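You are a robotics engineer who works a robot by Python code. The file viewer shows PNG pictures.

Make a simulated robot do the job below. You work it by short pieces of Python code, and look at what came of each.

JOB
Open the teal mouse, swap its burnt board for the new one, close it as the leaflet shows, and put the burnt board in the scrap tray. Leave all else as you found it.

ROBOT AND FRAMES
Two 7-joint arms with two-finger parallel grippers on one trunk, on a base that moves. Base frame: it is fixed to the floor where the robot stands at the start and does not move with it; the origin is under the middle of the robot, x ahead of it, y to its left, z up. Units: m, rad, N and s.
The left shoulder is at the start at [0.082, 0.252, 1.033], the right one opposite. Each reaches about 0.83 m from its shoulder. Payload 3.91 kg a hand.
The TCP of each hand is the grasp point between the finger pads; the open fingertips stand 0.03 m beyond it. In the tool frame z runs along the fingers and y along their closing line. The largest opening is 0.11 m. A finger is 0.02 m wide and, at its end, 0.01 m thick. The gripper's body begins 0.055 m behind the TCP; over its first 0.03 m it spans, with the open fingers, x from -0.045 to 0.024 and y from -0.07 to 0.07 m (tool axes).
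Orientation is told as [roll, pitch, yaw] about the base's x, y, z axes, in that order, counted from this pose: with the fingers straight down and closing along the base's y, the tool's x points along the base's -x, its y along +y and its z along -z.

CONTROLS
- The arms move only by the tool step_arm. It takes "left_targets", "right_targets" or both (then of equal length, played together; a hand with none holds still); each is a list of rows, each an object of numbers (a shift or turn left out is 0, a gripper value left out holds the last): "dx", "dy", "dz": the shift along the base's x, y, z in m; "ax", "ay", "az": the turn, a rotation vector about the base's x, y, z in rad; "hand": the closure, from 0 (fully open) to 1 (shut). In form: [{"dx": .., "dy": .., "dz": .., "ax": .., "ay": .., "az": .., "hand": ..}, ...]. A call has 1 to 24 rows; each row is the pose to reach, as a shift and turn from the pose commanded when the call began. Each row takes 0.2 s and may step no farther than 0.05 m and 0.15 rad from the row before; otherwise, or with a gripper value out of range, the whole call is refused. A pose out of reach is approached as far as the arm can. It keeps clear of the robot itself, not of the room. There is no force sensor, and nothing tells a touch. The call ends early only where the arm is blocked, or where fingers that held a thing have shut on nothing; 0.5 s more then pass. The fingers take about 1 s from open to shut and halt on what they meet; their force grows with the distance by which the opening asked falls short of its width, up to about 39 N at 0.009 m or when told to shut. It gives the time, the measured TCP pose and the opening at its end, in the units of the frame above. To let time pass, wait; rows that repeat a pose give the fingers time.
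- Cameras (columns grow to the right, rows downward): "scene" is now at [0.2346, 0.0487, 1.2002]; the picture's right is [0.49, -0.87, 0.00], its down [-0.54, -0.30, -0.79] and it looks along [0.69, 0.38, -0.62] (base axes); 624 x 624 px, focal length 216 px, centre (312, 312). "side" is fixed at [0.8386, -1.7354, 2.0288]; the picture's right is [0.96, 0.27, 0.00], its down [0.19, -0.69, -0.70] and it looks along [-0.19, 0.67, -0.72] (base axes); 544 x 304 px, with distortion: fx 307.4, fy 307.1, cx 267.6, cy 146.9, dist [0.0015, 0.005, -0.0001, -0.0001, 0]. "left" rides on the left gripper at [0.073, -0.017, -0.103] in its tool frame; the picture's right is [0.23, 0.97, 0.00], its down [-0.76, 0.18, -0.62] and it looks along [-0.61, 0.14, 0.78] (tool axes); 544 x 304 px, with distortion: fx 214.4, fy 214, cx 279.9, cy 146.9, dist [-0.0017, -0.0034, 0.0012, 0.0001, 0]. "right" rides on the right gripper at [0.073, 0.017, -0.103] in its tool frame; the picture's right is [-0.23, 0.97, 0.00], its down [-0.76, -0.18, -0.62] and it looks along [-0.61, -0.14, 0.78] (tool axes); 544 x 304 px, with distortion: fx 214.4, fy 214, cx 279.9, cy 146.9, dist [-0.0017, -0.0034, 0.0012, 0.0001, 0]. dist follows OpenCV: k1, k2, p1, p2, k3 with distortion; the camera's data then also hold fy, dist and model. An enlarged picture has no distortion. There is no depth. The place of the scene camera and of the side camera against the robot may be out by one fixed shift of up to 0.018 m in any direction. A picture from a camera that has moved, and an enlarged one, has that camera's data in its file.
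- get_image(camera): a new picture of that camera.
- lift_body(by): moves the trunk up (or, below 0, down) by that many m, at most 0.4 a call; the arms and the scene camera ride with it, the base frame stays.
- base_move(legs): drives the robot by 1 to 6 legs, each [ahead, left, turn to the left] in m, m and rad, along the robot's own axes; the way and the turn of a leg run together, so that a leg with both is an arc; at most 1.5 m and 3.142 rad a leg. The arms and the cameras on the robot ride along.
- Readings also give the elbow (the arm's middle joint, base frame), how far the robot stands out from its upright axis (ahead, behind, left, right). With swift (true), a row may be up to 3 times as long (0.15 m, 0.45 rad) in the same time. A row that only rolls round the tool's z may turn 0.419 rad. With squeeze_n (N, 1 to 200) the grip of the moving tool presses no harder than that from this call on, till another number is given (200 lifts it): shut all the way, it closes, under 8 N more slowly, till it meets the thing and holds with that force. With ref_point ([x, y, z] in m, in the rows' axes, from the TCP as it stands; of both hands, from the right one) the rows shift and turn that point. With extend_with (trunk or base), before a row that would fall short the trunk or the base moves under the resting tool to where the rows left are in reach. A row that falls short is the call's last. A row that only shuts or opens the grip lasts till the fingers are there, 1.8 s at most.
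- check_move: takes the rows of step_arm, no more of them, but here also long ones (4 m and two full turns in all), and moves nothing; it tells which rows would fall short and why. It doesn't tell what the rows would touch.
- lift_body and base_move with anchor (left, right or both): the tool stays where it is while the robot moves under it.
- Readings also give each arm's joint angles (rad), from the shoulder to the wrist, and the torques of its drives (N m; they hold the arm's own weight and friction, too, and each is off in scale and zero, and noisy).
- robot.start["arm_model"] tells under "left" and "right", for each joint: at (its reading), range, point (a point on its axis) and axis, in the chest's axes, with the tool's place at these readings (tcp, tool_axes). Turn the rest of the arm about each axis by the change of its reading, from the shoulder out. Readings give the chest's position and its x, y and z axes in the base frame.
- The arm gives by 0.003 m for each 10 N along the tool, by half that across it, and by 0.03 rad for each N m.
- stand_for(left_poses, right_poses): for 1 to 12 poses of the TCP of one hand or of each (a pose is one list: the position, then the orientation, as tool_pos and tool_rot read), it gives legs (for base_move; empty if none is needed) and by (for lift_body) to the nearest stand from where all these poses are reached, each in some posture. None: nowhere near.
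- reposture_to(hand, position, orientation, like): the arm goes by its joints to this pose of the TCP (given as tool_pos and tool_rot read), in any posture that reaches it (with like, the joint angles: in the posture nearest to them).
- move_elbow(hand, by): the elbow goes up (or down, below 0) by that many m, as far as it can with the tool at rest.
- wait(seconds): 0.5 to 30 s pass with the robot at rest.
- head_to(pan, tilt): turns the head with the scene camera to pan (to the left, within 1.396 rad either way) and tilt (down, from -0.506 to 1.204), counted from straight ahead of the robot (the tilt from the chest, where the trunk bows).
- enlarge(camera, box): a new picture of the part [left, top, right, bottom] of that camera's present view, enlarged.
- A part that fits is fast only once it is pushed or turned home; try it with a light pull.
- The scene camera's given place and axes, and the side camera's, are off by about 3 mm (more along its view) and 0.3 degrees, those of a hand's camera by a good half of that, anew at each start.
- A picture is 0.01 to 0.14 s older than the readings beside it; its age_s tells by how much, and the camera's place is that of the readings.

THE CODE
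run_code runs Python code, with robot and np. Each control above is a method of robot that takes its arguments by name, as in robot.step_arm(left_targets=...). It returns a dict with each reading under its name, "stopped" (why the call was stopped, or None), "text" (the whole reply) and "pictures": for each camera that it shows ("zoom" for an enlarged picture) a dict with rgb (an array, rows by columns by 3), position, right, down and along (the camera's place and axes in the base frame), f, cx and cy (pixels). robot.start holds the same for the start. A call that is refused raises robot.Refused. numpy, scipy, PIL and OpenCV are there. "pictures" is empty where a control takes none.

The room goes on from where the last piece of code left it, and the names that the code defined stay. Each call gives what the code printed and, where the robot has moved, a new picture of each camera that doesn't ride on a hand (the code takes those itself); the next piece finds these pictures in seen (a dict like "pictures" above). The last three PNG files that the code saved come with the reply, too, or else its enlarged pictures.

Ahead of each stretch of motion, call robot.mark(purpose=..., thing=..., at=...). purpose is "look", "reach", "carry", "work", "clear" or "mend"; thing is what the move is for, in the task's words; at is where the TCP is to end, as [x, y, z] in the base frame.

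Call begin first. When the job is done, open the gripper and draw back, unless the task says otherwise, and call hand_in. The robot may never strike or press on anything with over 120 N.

Request:
begin()

```text
The code runs in /workdir/runs/start0.
time: 0.0
left_tool_pos: [0.5231, 0.2524, 1.0488]
left_tool_rot: [-0.001, 0.0, 0.002]
left_finger_gap: 0.1098
left_joint angles: [2.398, 0.749, -1.276, 1.616, -1.36, 2.011, -2.199]
left_joint torques: [23.42, -1.78, 7.94, -2.22, 0.03, -0.04, -0.19]
left_elbow: [0.3359, 0.4576, 1.1026]
right_tool_pos: [0.431, 0.0388, 1.0837]
right_tool_rot: [0.001, 0.0, 0.001]
right_finger_gap: 0.1099
right_joint angles: [2.442, 0.033, -1.15, 1.478, -1.307, 2.011, -1.58]
right_joint torques: [14.74, 1.34, 6.24, 0.74, -0.04, 0.19, 0.14]
right_elbow: [0.3982, -0.236, 1.1356]
trunk travel left (down, up): [-0.294, 0.221]
robot x, y, heading: [0.0022, -0.002, -0.002]
stands out: [0.574, 0.317, 0.533, 0.318]
chest position: [0.0645, 0.0004, 1.0452]
chest axes: [[0.8295, 0.0, -0.5585], [0.0, 1.0, 0.0], [0.5585, 0.0, 0.8295]]
head pan, tilt: [0.508, 0.668]
at 0 s; pictures: scene, side
```

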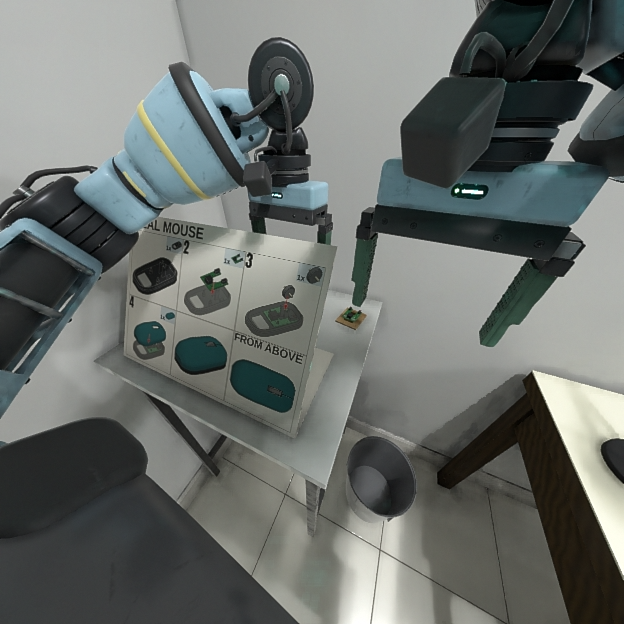

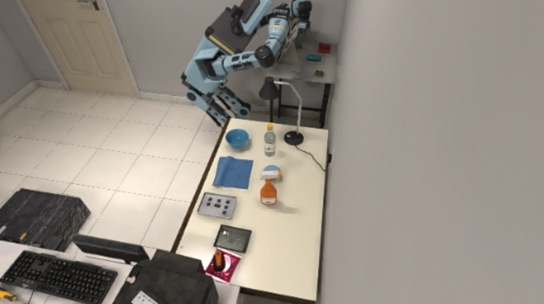

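```python
from PIL import Image
import cv2
print(robot.start.keys())
print(robot.start['arm_model'])
for k,v in robot.start['pictures'].items(): print(k,{a:b for a,b in v.items() if a!='rgb'})
def save(p,n): Image.fromarray(p['rgb']).save(n)
r=robot.enlarge(camera='scene',box=[110,210,345,445]); save(r['pictures']['zoom'],'a.png'); print(r['pictures']['zoom']['rgb'].shape)
r=robot.enlarge(camera='side',box=[250,0,360,110]); save(r['pictures']['zoom'],'b.png')
r=robot.get_image(camera='left'); save(r['pictures']['left'],'c.png')
print(r['text'])
```

```text
dict_keys(['stopped', 'text', 'time', 'left_tool_pos', 'left_tool_rot', 'left_finger_gap', 'left_joint angles', 'left_joint torques', 'left_elbow', 'right_tool_pos', 'right_tool_rot', 'right_finger_gap', 'right_joint angles', 'right_joint torques', 'right_elbow', 'trunk travel left (down, up)', 'robot x, y, heading', 'stands out', 'chest position', 'chest axes', 'head pan, tilt', 'pictures', 'arm_model'])
{'left': {'at': [2.39826, 0.74892, -1.27653, 1.61617, -1.35909, 2.00992, -2.19946], 'range': [[-1.15192, 2.96706], [-0.40143, 2.56563], [-2.56563, 2.56563], [0.03491, 2.51327], [-2.86234, 2.86234], [-2.00713, 2.00713], [-3.00197, 3.00197]], 'point': [[0.02, 0.182, 0.0], [0.02, 0.252, 0.0], [0.0695, 0.32, 0.0538], [0.1918, 0.4576, 0.1997], [0.2271, 0.4051, 0.2808], [0.2698, 0.2524, 0.4168], [0.3005, 0.2524, 0.3711]], 'axis': [[0.0, -1.0, 0.0], [-0.7362, 0.0, 0.6767], [-0.4957, -0.6808, -0.5393], [0.8382, -0.2125, -0.5022], [-0.2046, 0.7311, -0.6508], [0.6703, 0.5892, 0.4511], [-0.5586, 0.0005, 0.8294]], 'slides': [False, False, False, False, False, False, False], 'tcp': [0.3759, 0.2523, 0.2592], 'tool_axes': [[-0.8294, -0.0015, -0.5586], [-0.001, 1.0, -0.0012], [0.5586, -0.0005, -0.8294]]}, 'right': {'at': [2.44137, 0.03316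, -1.14965, 1.4776, -1.30795, 2.00992, -1.57865], 'range': [[-1.15192, 2.96706], [-0.40143, 2.56563], [-2.56563, 2.56563], [0.03491, 2.51327], [-2.86234, 2.86234], [-2.00713, 2.00713], [-3.00197, 3.00197]], 'point': [[0.02, -0.182, 0.0], [0.02, -0.252, 0.0], [0.0843, -0.2553, 0.0763], [0.2255, -0.2357, 0.2629], [0.2228, -0.1503, 0.32], [0.1744, 0.0388, 0.3945], [0.2051, 0.0388, 0.3489]], 'axis': [[0.0, -1.0, 0.0], [0.7647, 0.0, -0.6444], [0.644, -0.0332, 0.7643], [-0.7066, -0.4085, 0.5777], [-0.2319, 0.9051, 0.3564], [-0.8292, 0.0077, -0.559], [0.559, 0.0, -0.8292]], 'slides': [False, False, False, False, False, False, False], 'tcp': [0.2806, 0.0388, 0.2369], 'tool_axes': [[-0.8292, -0.0002, -0.559], [-0.0002, 1.0, -0.0001], [0.559, 0.0, -0.8292]]}}
scene {'position': array([0.2346, 0.0487, 1.2002]), 'right': array([ 0.4858, -0.8741,  0.    ]), 'down': array([-0.5413, -0.3009, -0.7851]), 'along': array([ 0.6863,  0.3814, -0.6193]), 'f': 215.8, 'cx': 312.0, 'cy': 312.0, 'age_s': 0.032}
right {'position': array([0.3581, 0.0539, 1.1863]), 'right': array([ 0.2269,  0.9739, -0.0011]), 'down': array([ 0.7622, -0.1768,  0.6228]), 'along': array([ 0.6063, -0.1422, -0.7824]), 'f': 214.4, 'cx': 279.9, 'cy': 146.9, 'fy': 214.0, 'dist': array([-0.0017, -0.0034,  0.0012,  0.0001,  0.    ]), 'model': 'radial', 'age_s': 0.043}
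left {'position': array([0.4504, 0.236 , 1.1532]), 'right': array([-0.2279,  0.9737, -0.0014]), 'down': array([0.7601, 0.1788, 0.6247]), 'along': array([ 0.6084,  0.1413, -0.7809]), 'f': 214.4, 'cx': 279.9, 'cy': 146.9, 'fy': 214.0, 'dist': array([-0.0017, -0.0034,  0.0012,  0.0001,  0.    ]), 'model': 'radial', 'age_s': 0.033}
side {'position': array([ 0.8386, -1.7354,  2.0288]), 'right': array([0.9629, 0.27  , 0.    ]), 'down': array([ 0.1941, -0.6922, -0.6951]), 'along': array([-0.1877,  0.6693, -0.7189]), 'f': 307.4, 'cx': 267.6, 'cy': 146.9, 'fy': 307.1, 'dist': array([ 0.0015,  0.005 , -0.0001, -0.0001,  0.    ]), 'model': 'radial', 'age_s': 0.046}
(624, 624, 3)
taken
at 0 s; pictures: a.png, b.png, c.png
```

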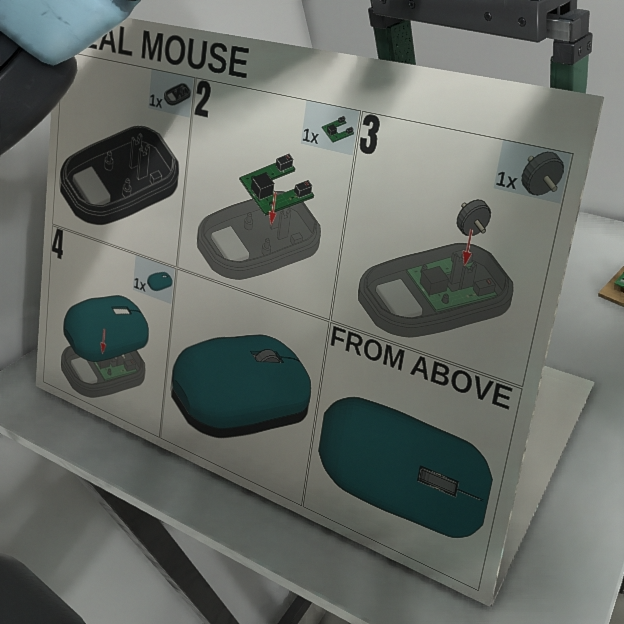

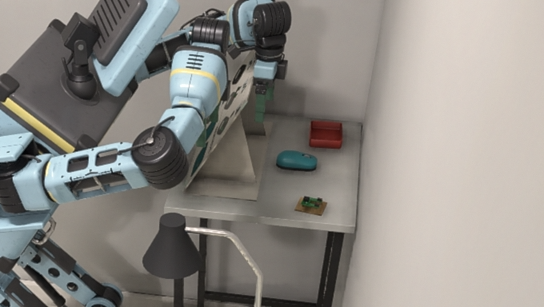

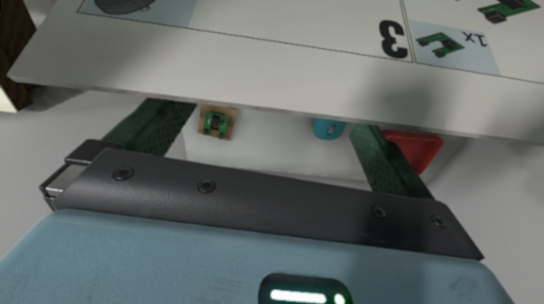

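```python
for n,b in zip('abc',[[125,235,190,300],[175,250,245,320],[240,265,325,350]]):
    r=robot.enlarge(camera='scene',box=b); save(r['pictures']['zoom'],n+'.png')
print({a:b for a,b in r['pictures']['zoom'].items() if a!='rgb'})
```

```text
{'position': array([0.2346, 0.0487, 1.2002]), 'right': array([ 0.4858, -0.8741,  0.    ]), 'down': array([-0.5413, -0.3009, -0.7851]), 'along': array([ 0.6863,  0.3814, -0.6193]), 'f': 1583.9, 'cx': 528.6, 'cy': 345.0, 'age_s': 0.032}
at 0 s; pictures: a.png, b.png, c.png
```

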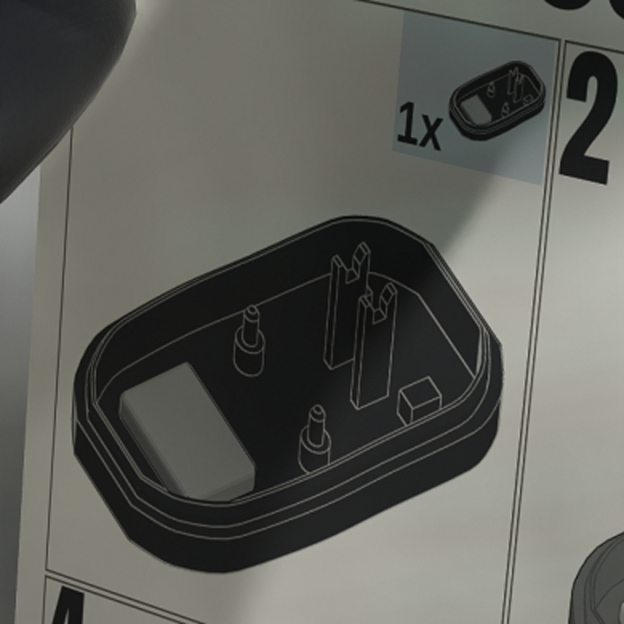

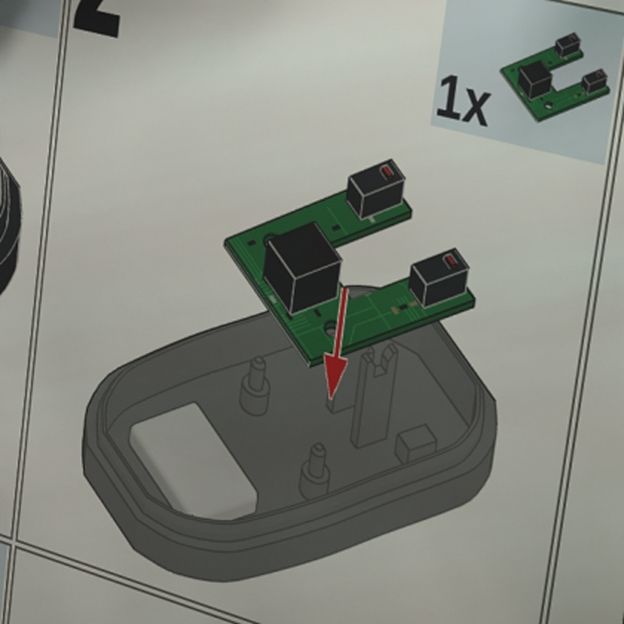

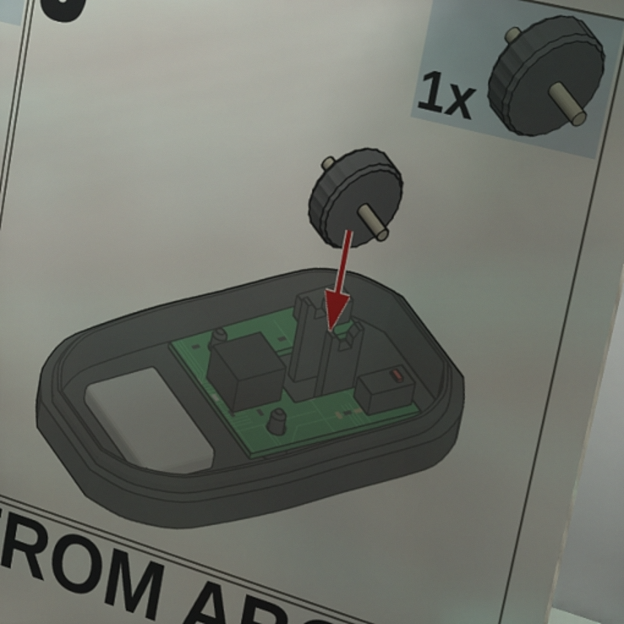

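```python
r=robot.enlarge(camera='scene',box=[122,295,232,405]); save(r['pictures']['zoom'],'a.png')
r=robot.enlarge(camera='side',box=[270,38,350,83]); save(r['pictures']['zoom'],'b.png'); Zs=r['pictures']['zoom']
r=robot.get_image(camera='right'); save(r['pictures']['right'],'c.png')
```

```text
at 0 s; pictures: a.png, b.png, c.png
```

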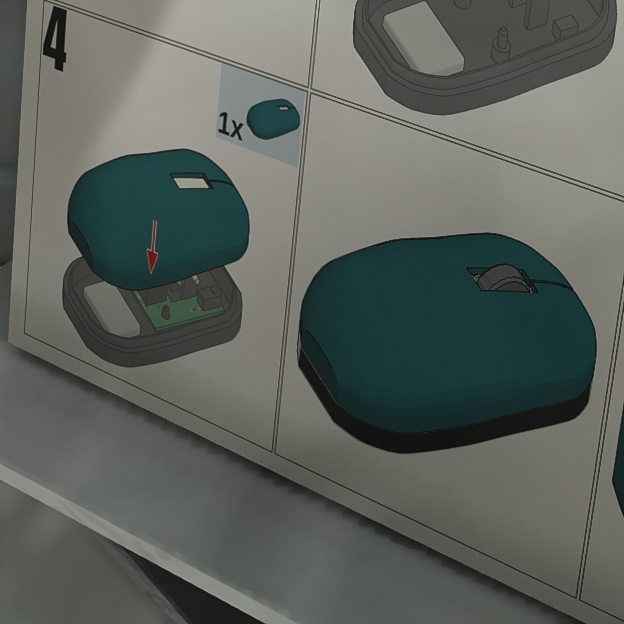

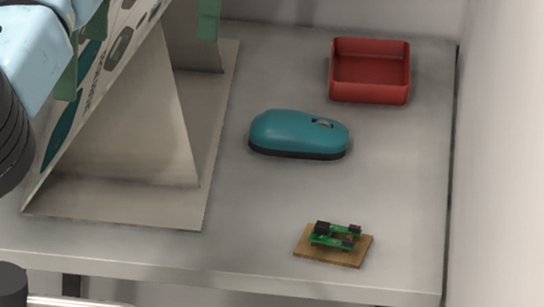

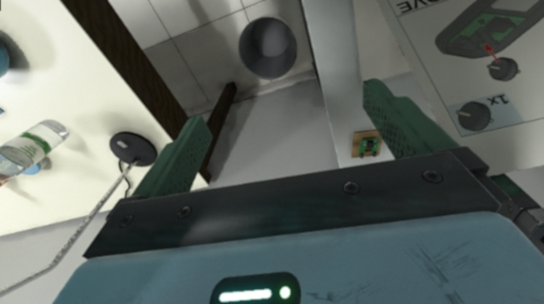

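```python
def ray(p,u,v):
    f=p['f']; fy=p.get('fy',f)
    x=(u-p['cx'])/f; y=(v-p['cy'])/fy
    if 'dist' in p and p['dist'] is not None and np.any(p['dist']):
        K=np.array([[f,0,p['cx']],[0,fy,p['cy']],[0,0,1.]])
        x,y=cv2.undistortPoints(np.array([[[u,v]]],float),K,np.array(p['dist'],float))[0,0]
    d=np.array(p['along'])+x*np.array(p['right'])+y*np.array(p['down'])
    return np.array(p['position'],float),d/np.linalg.norm(d)
def onz(p,u,v,z):
    o,d=ray(p,u,v); return o+d*(z-o[2])/d[2]
def proj(p,X):
    X=np.atleast_2d(X)-np.array(p['position'])
    z=X@np.array(p['along']); x=X@np.array(p['right'])/z; y=X@np.array(p['down'])/z
    f=p['f']; fy=p.get('fy',f)
    if 'dist' in p and p['dist'] is not None:
        k1,k2,p1,p2,k3=p['dist']; r2=x*x+y*y; s=1+k1*r2+k2*r2**2+k3*r2**3
        x,y=x*s+2*p1*x*y+p2*(r2+2*x*x), y*s+p1*(r2+2*y*y)+2*p2*x*y
    return np.stack([p['cx']+f*x,p['cy']+fy*y],1)
def tri(obs):
    A=np.zeros((3,3)); b=np.zeros(3); R=[]
    for p,u,v in obs:
        o,d=ray(p,u,v); M=np.eye(3)-np.outer(d,d); A+=M; b+=M@o; R.append((o,M))
    X=np.linalg.solve(A,b)
    return X,[round(float(np.linalg.norm(M@(X-o))),4) for o,M in R]
def zoom(cam,box,n=None,s=1):
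    p=robot.enlarge(camera=cam,box=[int(round(x)) for x in box])['pictures']['zoom']
    if n:
        im=Image.fromarray(p['rgb'])
        if s!=1: im=im.resize((im.width*s,im.height*s),Image.BICUBIC)
        im.save(n)
    return p
np.set_printoptions(precision=4,suppress=True)
z1=zoom('scene',[300,275,400,375],'a.png')
z2=zoom('right',[320,115,420,171],'b.png',2)
z3=zoom('left',[190,80,360,175],'c.png',2)
S0=robot.start['pictures']
```

```text
at 0 s; pictures: a.png, b.png, c.png
```

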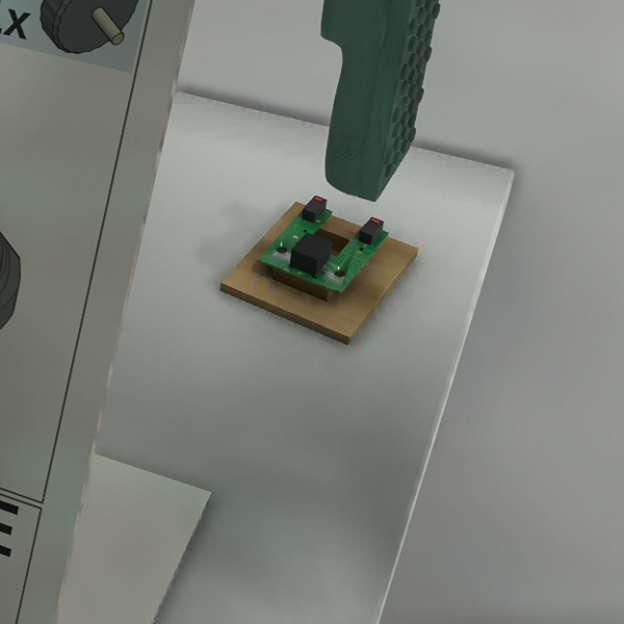

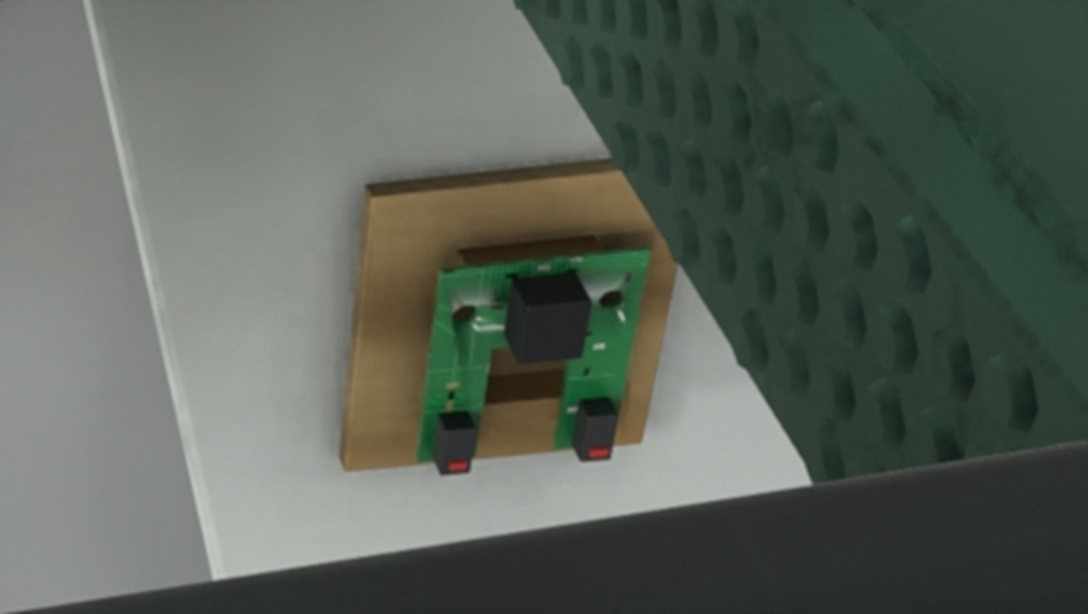

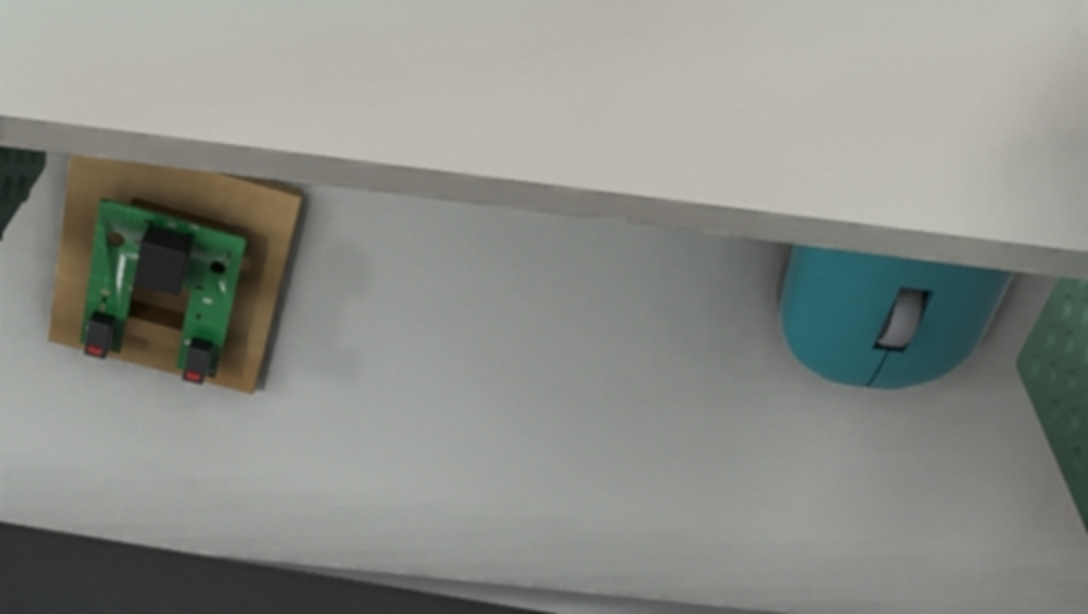

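```python
# stand corners (top face): near-right, far-right, far-left
print('stand nr',tri([(z1,349,338),(z2,371/2,196/2),(Zs,294,252)]))
print('stand fr',tri([(z1,417,248),(z2,345/2,470/2),(z3,50/2,339/2),(Zs,358,265)]))
print('stand fr no side',tri([(z1,417,248),(z2,345/2,470/2),(z3,50/2,339/2)]))
print('stand fr hands',tri([(z2,345/2,470/2),(z3,50/2,339/2)]))
print('stand fl',tri([(z1,299,202),(z2,642/2,442/2),(z3,254/2,392/2)]))
print('red r',tri([(z2,458/2,466/2),(z3,94/2,351/2),(z1,375,222)]))
print('red l',tri([(z2,598/2,453/2),(z3,194/2,376/2),(z1,317,200)]))
print('board nr',tri([(z2,440/2,271/2),(z3,102/2,202/2),(z1,342,290)]))
print('board nl',tri([(z2,650/2,253/2),(z3,246/2,240/2),(z1,259,258)]))
print('wheel',tri([(z3,903/2,318/2),(Zs,323,120)]))
sc=S0['scene']
for z in (0.72,0.74,0.76):
    print(z,'table corners',onz(z1,514,171,z),onz(sc,325,484,z),onz(sc,94,361,z), 'leaf foot',onz(z1,211,492,z),onz(Zs,201,231,z),onz(Zs,241,39,z), onz(Zs,22,212,z))
```

```text
stand nr (array([0.6414, 0.147 , 0.8249]), [0.0012, 0.0044, 0.0032])
stand fr (array([0.7086, 0.1397, 0.8262]), [0.0022, 0.0034, 0.0019, 0.0031])
stand fr no side (array([0.7041, 0.1391, 0.8294]), [0.0024, 0.0026, 0.0008])
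stand fr hands (array([0.7077, 0.1385, 0.8235]), [0.0007, 0.0007])
stand fl (array([0.7105, 0.1975, 0.8289]), [0.0025, 0.0023, 0.0011])
red r (array([0.6916, 0.1562, 0.8463]), [0.0024, 0.0006, 0.0019])
red l (array([0.6945, 0.1832, 0.846 ]), [0.0025, 0.0006, 0.0022])
board nr (array([0.6487, 0.1551, 0.8396]), [0.0031, 0.0012, 0.0029])
board nl (array([0.6516, 0.1925, 0.8402]), [0.0024, 0.001, 0.0024])
wheel (array([0.6316, 0.3681, 0.853 ]), [0.0041, 0.0041])
0.72 table corners [0.9486 0.1388 0.72  ] [0.3442 0.083  0.72  ] [0.2783 0.7688 0.72  ] leaf foot [0.627  0.1948 0.72  ] [0.5169 0.3297 0.72  ] [0.4762 0.7867 0.72  ] [0.3101 0.3131 0.72  ]
0.74 table corners [0.9188 0.1351 0.74  ] [0.3396 0.0816 0.74  ] [0.2765 0.7388 0.74  ] leaf foot [0.6106 0.1887 0.74  ] [0.5218 0.2981 0.74  ] [0.4817 0.7482 0.74  ] [0.3182 0.2818 0.74  ]
0.76 table corners [0.8891 0.1313 0.76  ] [0.3351 0.0801 0.76  ] [0.2747 0.7089 0.76  ] leaf foot [0.5943 0.1826 0.76  ] [0.5267 0.2666 0.76  ] [0.4873 0.7096 0.76  ] [0.3263 0.2505 0.76  ]
at 0 s; pictures: none, as the robot has not moved
```

```python
for z in (0.82,):
    print('table corners',onz(z1,514,171,z),onz(sc,325,484,z),onz(sc,94,361,z),onz(Zs,458,42,z),onz(Zs,442,296,z))
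    print('leaf foot',onz(z1,211,492,z),onz(Zs,201,231,z),onz(Zs,241,39,z), onz(Zs,22,212,z), onz(sc,296,438,z),onz(sc,123,356,z))
    print('mouse',onz(Zs,249,146,z),onz(Zs,347,155,z))
    print('tray',onz(Zs,329,101,z),onz(Zs,407,105,z),onz(Zs,333,37,z+.025),onz(Zs,410,41,z+.025))
L0=S0['left'];R0=S0['right']
print('leaf top right',tri([(sc,336,246),(L0,9,74)]))
print('leaf top right',tri([(sc,336,246),(L0,9,74),(R0,486,175)]))
print(onz(L0,540,138,1.05))
zoom('side',[240,0,360,67],'a.png',2)
zoom('side',[220,60,360,160],'b.png',2)
Zm=zoom('side',[300,44,336,64],'c.png',2)
print('table2',onz(sc,530,371,0.75),onz(sc,530,371,0.72),tri([(sc,530,371),(S0['side'],327,130),(R0,208,185)]))
print('lamp base',tri([(S0['side'],293,138),(R0,132,148)]))
print('bin',tri([(sc,381,476),(R0,268,48)]))
```

```text
table corners [0.7999 0.1201 0.82  ] [0.3214 0.0759 0.82  ] [0.2692 0.6189 0.82  ] [0.7537 0.6564 0.82  ] [0.8006 0.12   0.82  ]
leaf foot [0.5453 0.1643 0.82  ] [0.5415 0.1719 0.82  ] [0.5039 0.594  0.82  ] [0.3505 0.1566 0.82  ] [0.3525 0.1441 0.82  ] [0.308  0.5783 0.82  ]
mouse [0.5584 0.3551 0.82  ] [0.666  0.3655 0.82  ]
tray [0.6281 0.4772 0.82  ] [0.7152 0.4922 0.82  ] [0.6134 0.5796 0.845 ] [0.7013 0.5943 0.845 ]
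leaf top right (array([0.4936, 0.1578, 1.0893]), [0.0025, 0.0025])
leaf top right (array([0.4906, 0.1596, 1.0898]), [0.0049, 0.0015, 0.0044])
[0.4881 0.405  1.05  ]
table2 [ 0.7901 -0.2665  0.75  ] [ 0.8271 -0.2875  0.72  ] (array([ 0.8145, -0.2844,  0.7286]), [0.0035, 0.0005, 0.0038])
lamp base (array([ 0.6246, -0.419 ,  0.7345]), [0.0036, 0.0036])
bin (array([ 0.565 , -0.0466,  0.2662]), [0.0021, 0.0021])
at 0 s; pictures: a.png, b.png, c.png
```

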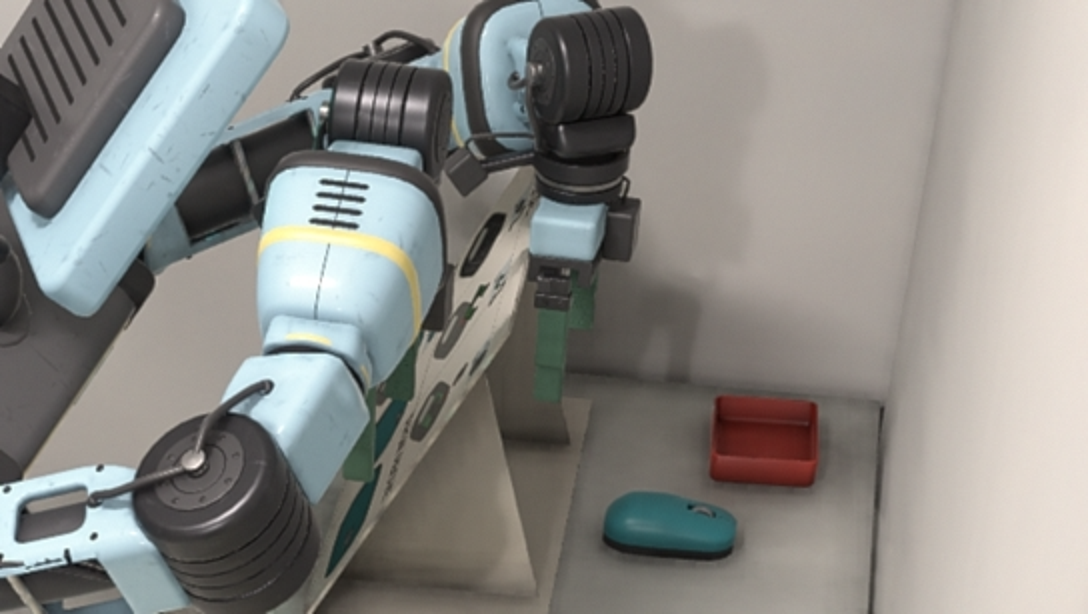

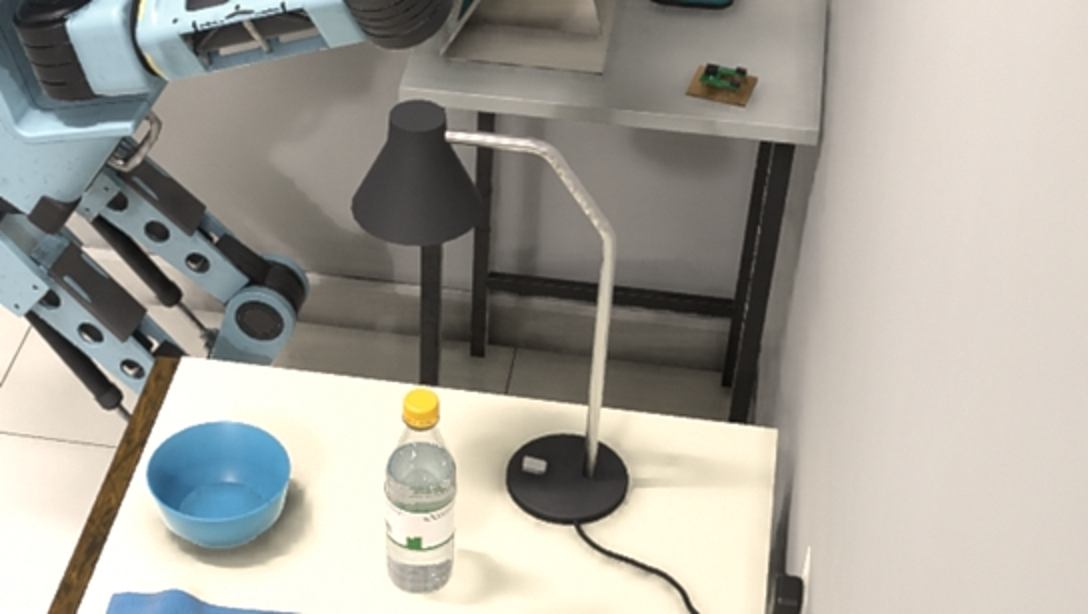

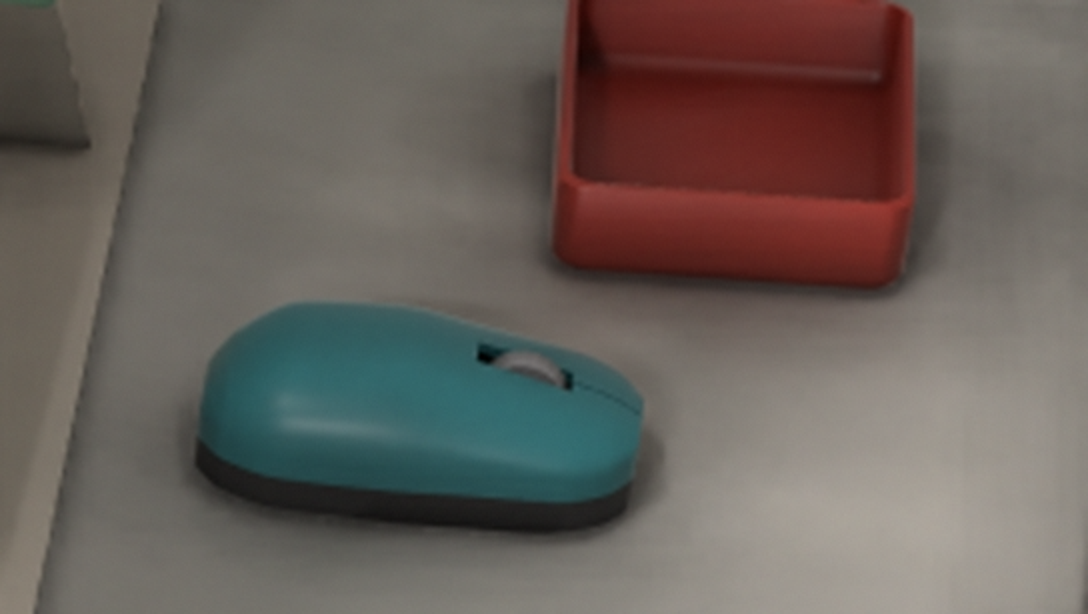

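```python
from scipy.spatial.transform import Rotation as Rot
sd=S0['side']
print('t2 corner',onz(sd,230,118,.73),onz(sd,243,118,.73),onz(sd,172,250,.73))
print('leg fr bottom',onz(sc,311,535,0),'leg left',onz(sc,216,475,0),'t2 leg',onz(sc,444,485,0))
print('wall base',onz(sc,352,428,0),onz(sc,440,465,0), onz(sc,180,500,0),onz(sc,225,450,0))
AM=robot.start['arm_model']
def fk(hand,q,cp,cA):
    m=AM[hand]; R=np.eye(3); t=np.zeros(3); P=[];Ax=[]
    for i in range(7):
        p=np.array(m['point'][i]); a=np.array(m['axis'][i]); a=a/np.linalg.norm(a)
        P.append(R@p+t); Ax.append(R@a)
        Ri=Rot.from_rotvec(a*(q[i]-m['at'][i])).as_matrix()
        t=t+R@(p-Ri@p); R=R@Ri
    C=np.array(cA).T; cp=np.array(cp)
    tcp=C@(R@np.array(m['tcp'])+t)+cp
    Rt=C@R@np.array(m['tool_axes']).T
    return tcp,Rt,np.array(P)@C.T+cp,np.array(Ax)@C.T
st=robot.start
for h in ('left','right'):
    print(fk(h,st[h+'_joint angles'],st['chest position'],st['chest axes']))
_,_,P,Ax=fk('left',st['left_joint angles'],st['chest position'],st['chest axes'])
def raydist(p,u,v,a,b):
    o,d=ray(p,u,v); e=(b-a)/np.linalg.norm(b-a)
    n=np.cross(d,e); n/=np.linalg.norm(n)
    s=np.linalg.lstsq(np.stack([e,-d],1),o-a,rcond=None)[0]
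    return round(float((o-a)@n),3),round(float(s[0]),3)
for uv in [(178,62),(140,103),(123,150),(75,190),(243,186),(207,200),(162,208),(128,234),(280,38),(313,85),(248,85)]:
    print(uv,raydist(sc,*uv,P[5],P[4]))
zoom('scene',[40,20,340,320],'a.png')
zoom('scene',[324,50,624,350],'b.png')
zoom('side',[160,0,330,135],'c.png',2)
print(robot.stand_for(left_poses=[[0.61,0.365,0.86,0,0,0.09]])['text'])
print(robot.stand_for(right_poses=[[0.61,0.365,0.86,0,0,0.09]])['text'])
```

```text
t2 corner [ 0.1952 -0.3414  0.73  ] [ 0.2761 -0.3187  0.73  ] [ 0.2632 -1.2537  0.73  ]
leg fr bottom [0.3392 0.1112 0.    ] leg left [0.2953 0.5862 0.    ] t2 leg [ 0.7628 -0.3305  0.    ]
wall base [0.794  0.1151 0.    ] [ 0.8375 -0.3089  0.    ] [0.1587 0.6509 0.    ] [0.389  0.6281 0.    ]
(array([0.5211, 0.253 , 1.0503]), array([[-1.    , -0.0025,  0.0002],
       [-0.0025,  1.    ,  0.0004],
       [-0.0002,  0.0005, -1.    ]]), array([[0.0811, 0.1824, 1.034 ],
       [0.0811, 0.2524, 1.034 ],
       [0.1522, 0.3204, 1.051 ],
       [0.3351, 0.458 , 1.1037],
       [0.4097, 0.4056, 1.1513],
       [0.5211, 0.2529, 1.2403],
       [0.521 , 0.253 , 1.1853]]), array([[ 0.    , -1.    ,  0.    ],
       [-0.2325,  0.    ,  0.9726],
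       [-0.7124, -0.6808, -0.1703],
       [ 0.4149, -0.2129, -0.8846],
       [-0.5333,  0.7309, -0.426 ],
       [ 0.8077,  0.5896,  0.0004],
       [-0.0002, -0.0004,  1.    ]]))
(array([0.4293, 0.039 , 1.0851]), array([[-1.    , -0.0024,  0.0005],
       [-0.0024,  1.    , -0.0016],
       [-0.0005, -0.0015, -1.    ]]), array([[ 0.0811, -0.1816,  1.034 ],
       [ 0.0811, -0.2516,  1.034 ],
       [ 0.177 , -0.2549,  1.0615],
       [ 0.3983, -0.2352,  1.1375],
       [ 0.4279, -0.1498,  1.1864],
       [ 0.4292,  0.0393,  1.2751],
       [ 0.4292,  0.0393,  1.2201]]), array([[ 0.    , -1.    ,  0.    ],
       [ 0.275 ,  0.    , -0.9614],
       [ 0.9609, -0.033 ,  0.2749],
       [-0.264 , -0.4082,  0.8739],
       [ 0.006 ,  0.9053,  0.4247],
       [-1.    ,  0.0069, -0.0005],
       [ 0.0005, -0.0016, -1.    ]]))
(178, 62) (0.063, 0.078)
(140, 103) (0.057, 0.135)
(123, 150) (0.037, 0.189)
(75, 190) (0.033, 0.277)
(243, 186) (-0.056, 0.088)
(207, 200) (-0.048, 0.143)
(162, 208) (-0.029, 0.205)
(128, 234) (-0.033, 0.274)
(280, 38) (0.036, -0.024)
(313, 85) (-0.008, -0.042)
(248, 85) (0.022, 0.025)
legs: [[0.0, 0.0, -0.262]]
by: 0.0
legs: [[0.0, 0.225, 0.0], [0.0, 0.0, 0.524]]
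by: -0.1
at 0 s; pictures: scene, side, a.png, b.png, c.png
```

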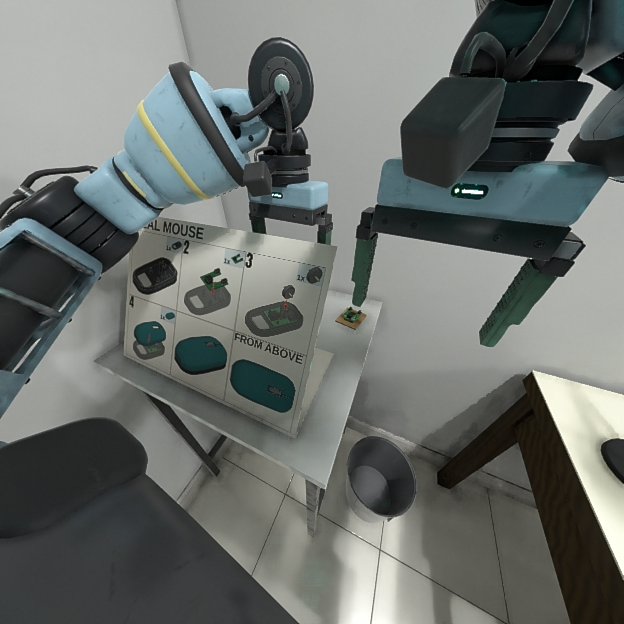

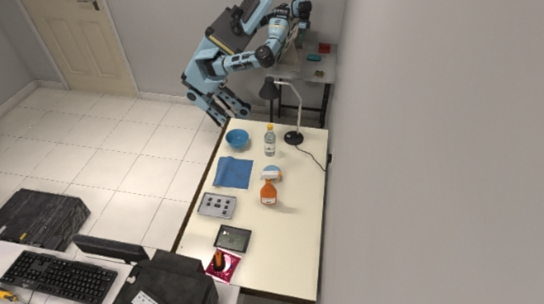

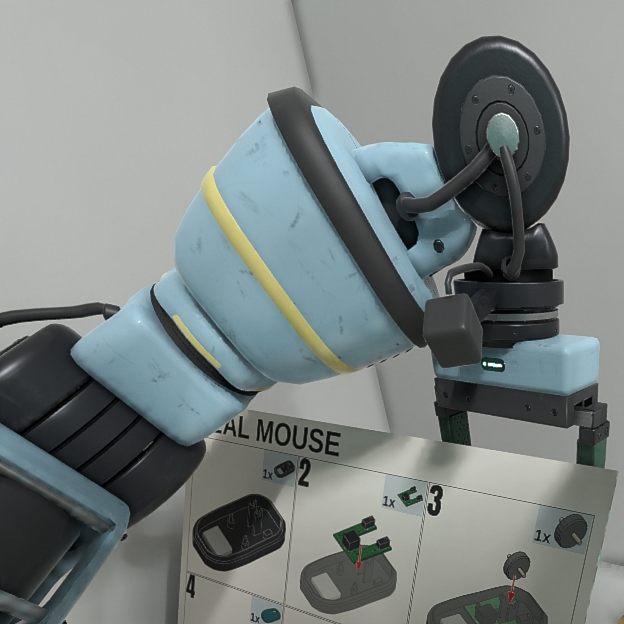

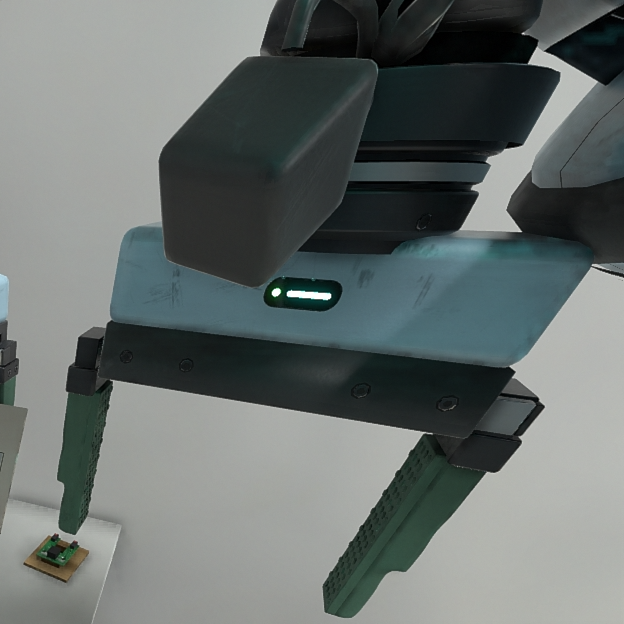

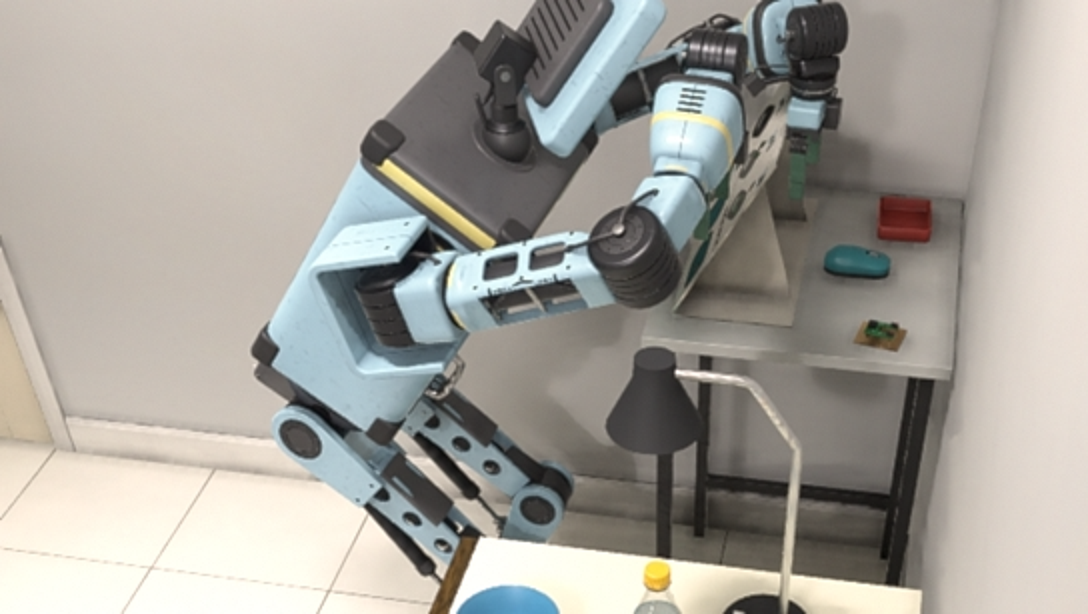

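```python
robot.mark(purpose='reach',thing='teal mouse',at=[0.523,0.252,1.27])
r=robot.lift_body(by=0.22); print(r['text'])
L1=robot.get_image(camera='left')['pictures']['left']; Image.fromarray(L1['rgb']).resize((1088,608),Image.BICUBIC).save('a.png')
R1=robot.get_image(camera='right')['pictures']['right']; Image.fromarray(R1['rgb']).resize((1088,608),Image.BICUBIC).save('b.png')
cur=r
```

```text
time: 3.2
left_tool_pos: [0.5234, 0.2529, 1.2655]
left_tool_rot: [0.001, 0.001, 0.002]
left_finger_gap: 0.1098
left_joint angles: [1.908, 0.578, -1.302, 1.243, -1.518, 1.995, -2.438]
left_joint torques: [27.57, -0.72, 7.65, -1.18, 0.08, 0.01, -0.16]
left_elbow: [0.2881, 0.4114, 1.3303]
right_tool_pos: [0.4324, 0.0389, 1.3024]
right_tool_rot: [0.003, 0.002, 0.001]
right_finger_gap: 0.1099
right_joint angles: [2.007, -0.009, -1.269, 1.166, -1.382, 1.958, -1.881]
right_joint torques: [16.35, 1.42, 5.67, 1.65, -0.03, 0.33, 0.21]
right_elbow: [0.3164, -0.2208, 1.3699]
trunk travel left (down, up): [-0.514, 0.001]
robot x, y, heading: [0.0024, -0.002, -0.002]
stands out: [0.576, 0.28, 0.485, 0.313]
chest position: [-0.0165, -0.0001, 1.263]
chest axes: [[0.9923, -0.0001, -0.1238], [0.0001, 1.0, -0.0001], [0.1238, 0.0001, 0.9923]]
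head pan, tilt: [0.508, 0.668]
at 3 s; pictures: scene, side, a.png, b.png
```

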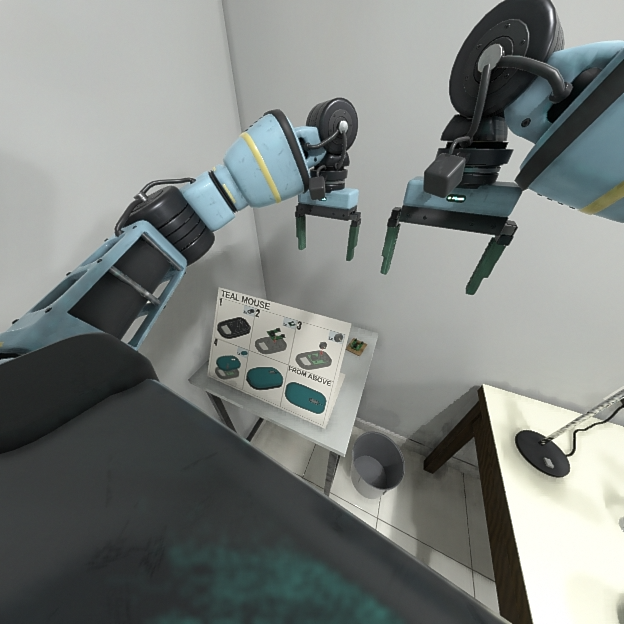

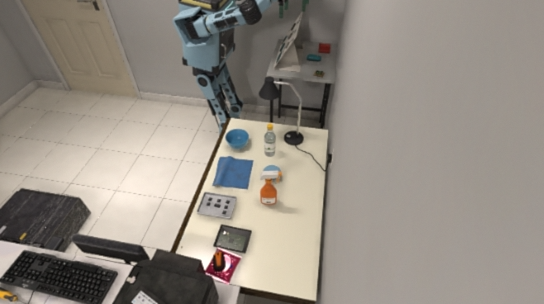

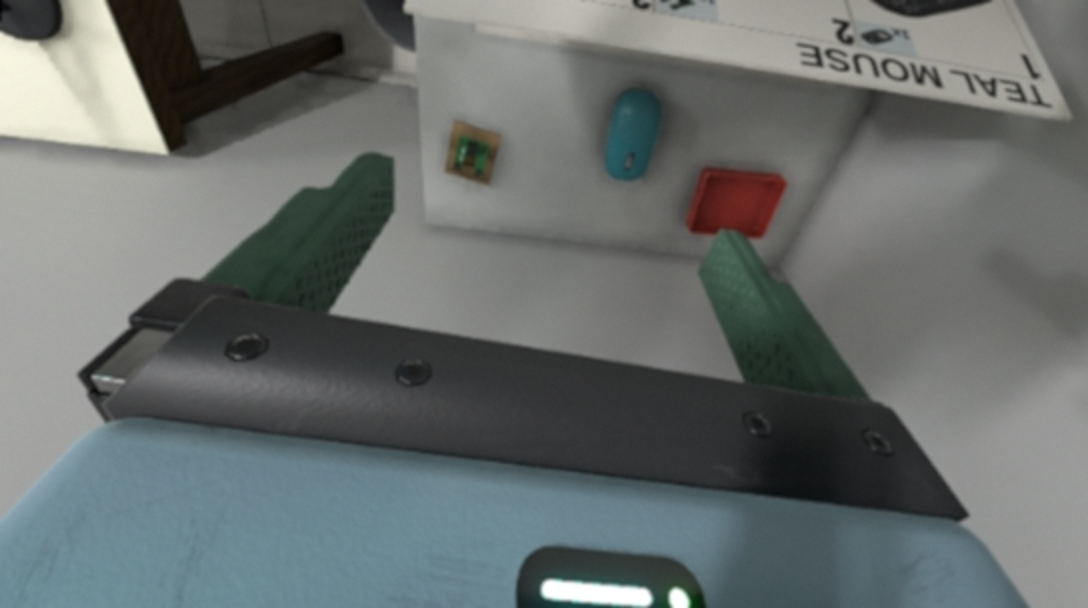

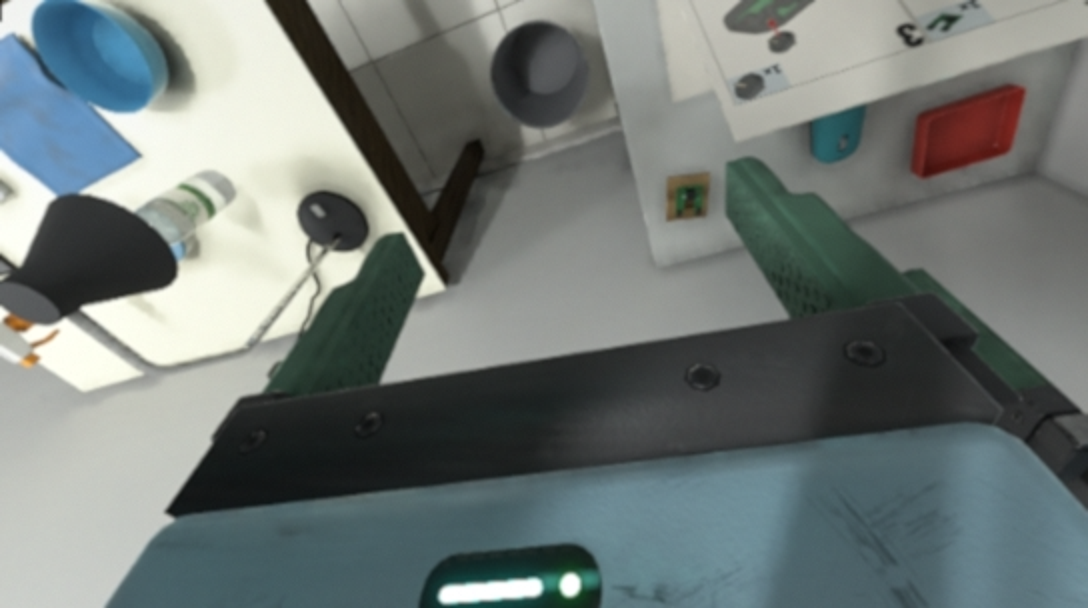

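```python
S1=seen['scene']; print({a:b for a,b in S1.items() if a!='rgb'})
zA=zoom('side',[130,0,370,135],'a.png',2)
zB=zoom('left',[270,35,370,95],'b.png',2)
zC=zoom('scene',[180,270,400,490],'c.png')
print('leaf TL',tri([(L1,1071/2,118/2),(S1,219,288)]))
print('leaf TR',tri([(L1,405/2,12/2),(S1,351,323),(R1,735/2,141/2)]))
print('lamp top',tri([(R1,28/2,302/2),(sd,269.5,79)]),'lamp rim',tri([(R1,120/2,240/2),(sd,269,94)]))
print('table far right',tri([(L1,428/2,224/2),(R1,659/2,267/2),(z1,514,171)]))
print('tray',tri([(L1,704/2,167/2),(R1,917/2,114/2)]),tri([(L1,787/2,176/2),(R1,1024/2,84/2)]),tri([(L1,687/2,231/2),(R1,913/2,177/2)]))
```

```text
{'position': array([0.0984, 0.0489, 1.444 ]), 'right': array([ 0.4856, -0.8742, -0.0003]), 'down': array([-0.5423, -0.3009, -0.7844]), 'along': array([ 0.6856,  0.3811, -0.6202]), 'f': 215.8, 'cx': 312.0, 'cy': 312.0, 'age_s': 0.033}
leaf TL (array([0.4547, 0.5737, 1.0898]), [0.0007, 0.0007])
leaf TR (array([0.4948, 0.1577, 1.0907]), [0.001, 0.0026, 0.0033])
lamp top (array([ 0.4801, -0.4283,  1.1318]), [0.0021, 0.0021]) lamp rim (array([ 0.4782, -0.4266,  1.0356]), [0.0012, 0.0012])
table far right (array([0.7919, 0.1205, 0.8246]), [0.0008, 0.0011, 0.0016])
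tray (array([0.6258, 0.4756, 0.8165]), [0.0005, 0.0005]) (array([0.6029, 0.5718, 0.8467]), [0.0004, 0.0004]) (array([0.7224, 0.4948, 0.8146]), [0.0008, 0.0008])
at 3 s; pictures: a.png, b.png, c.png
```

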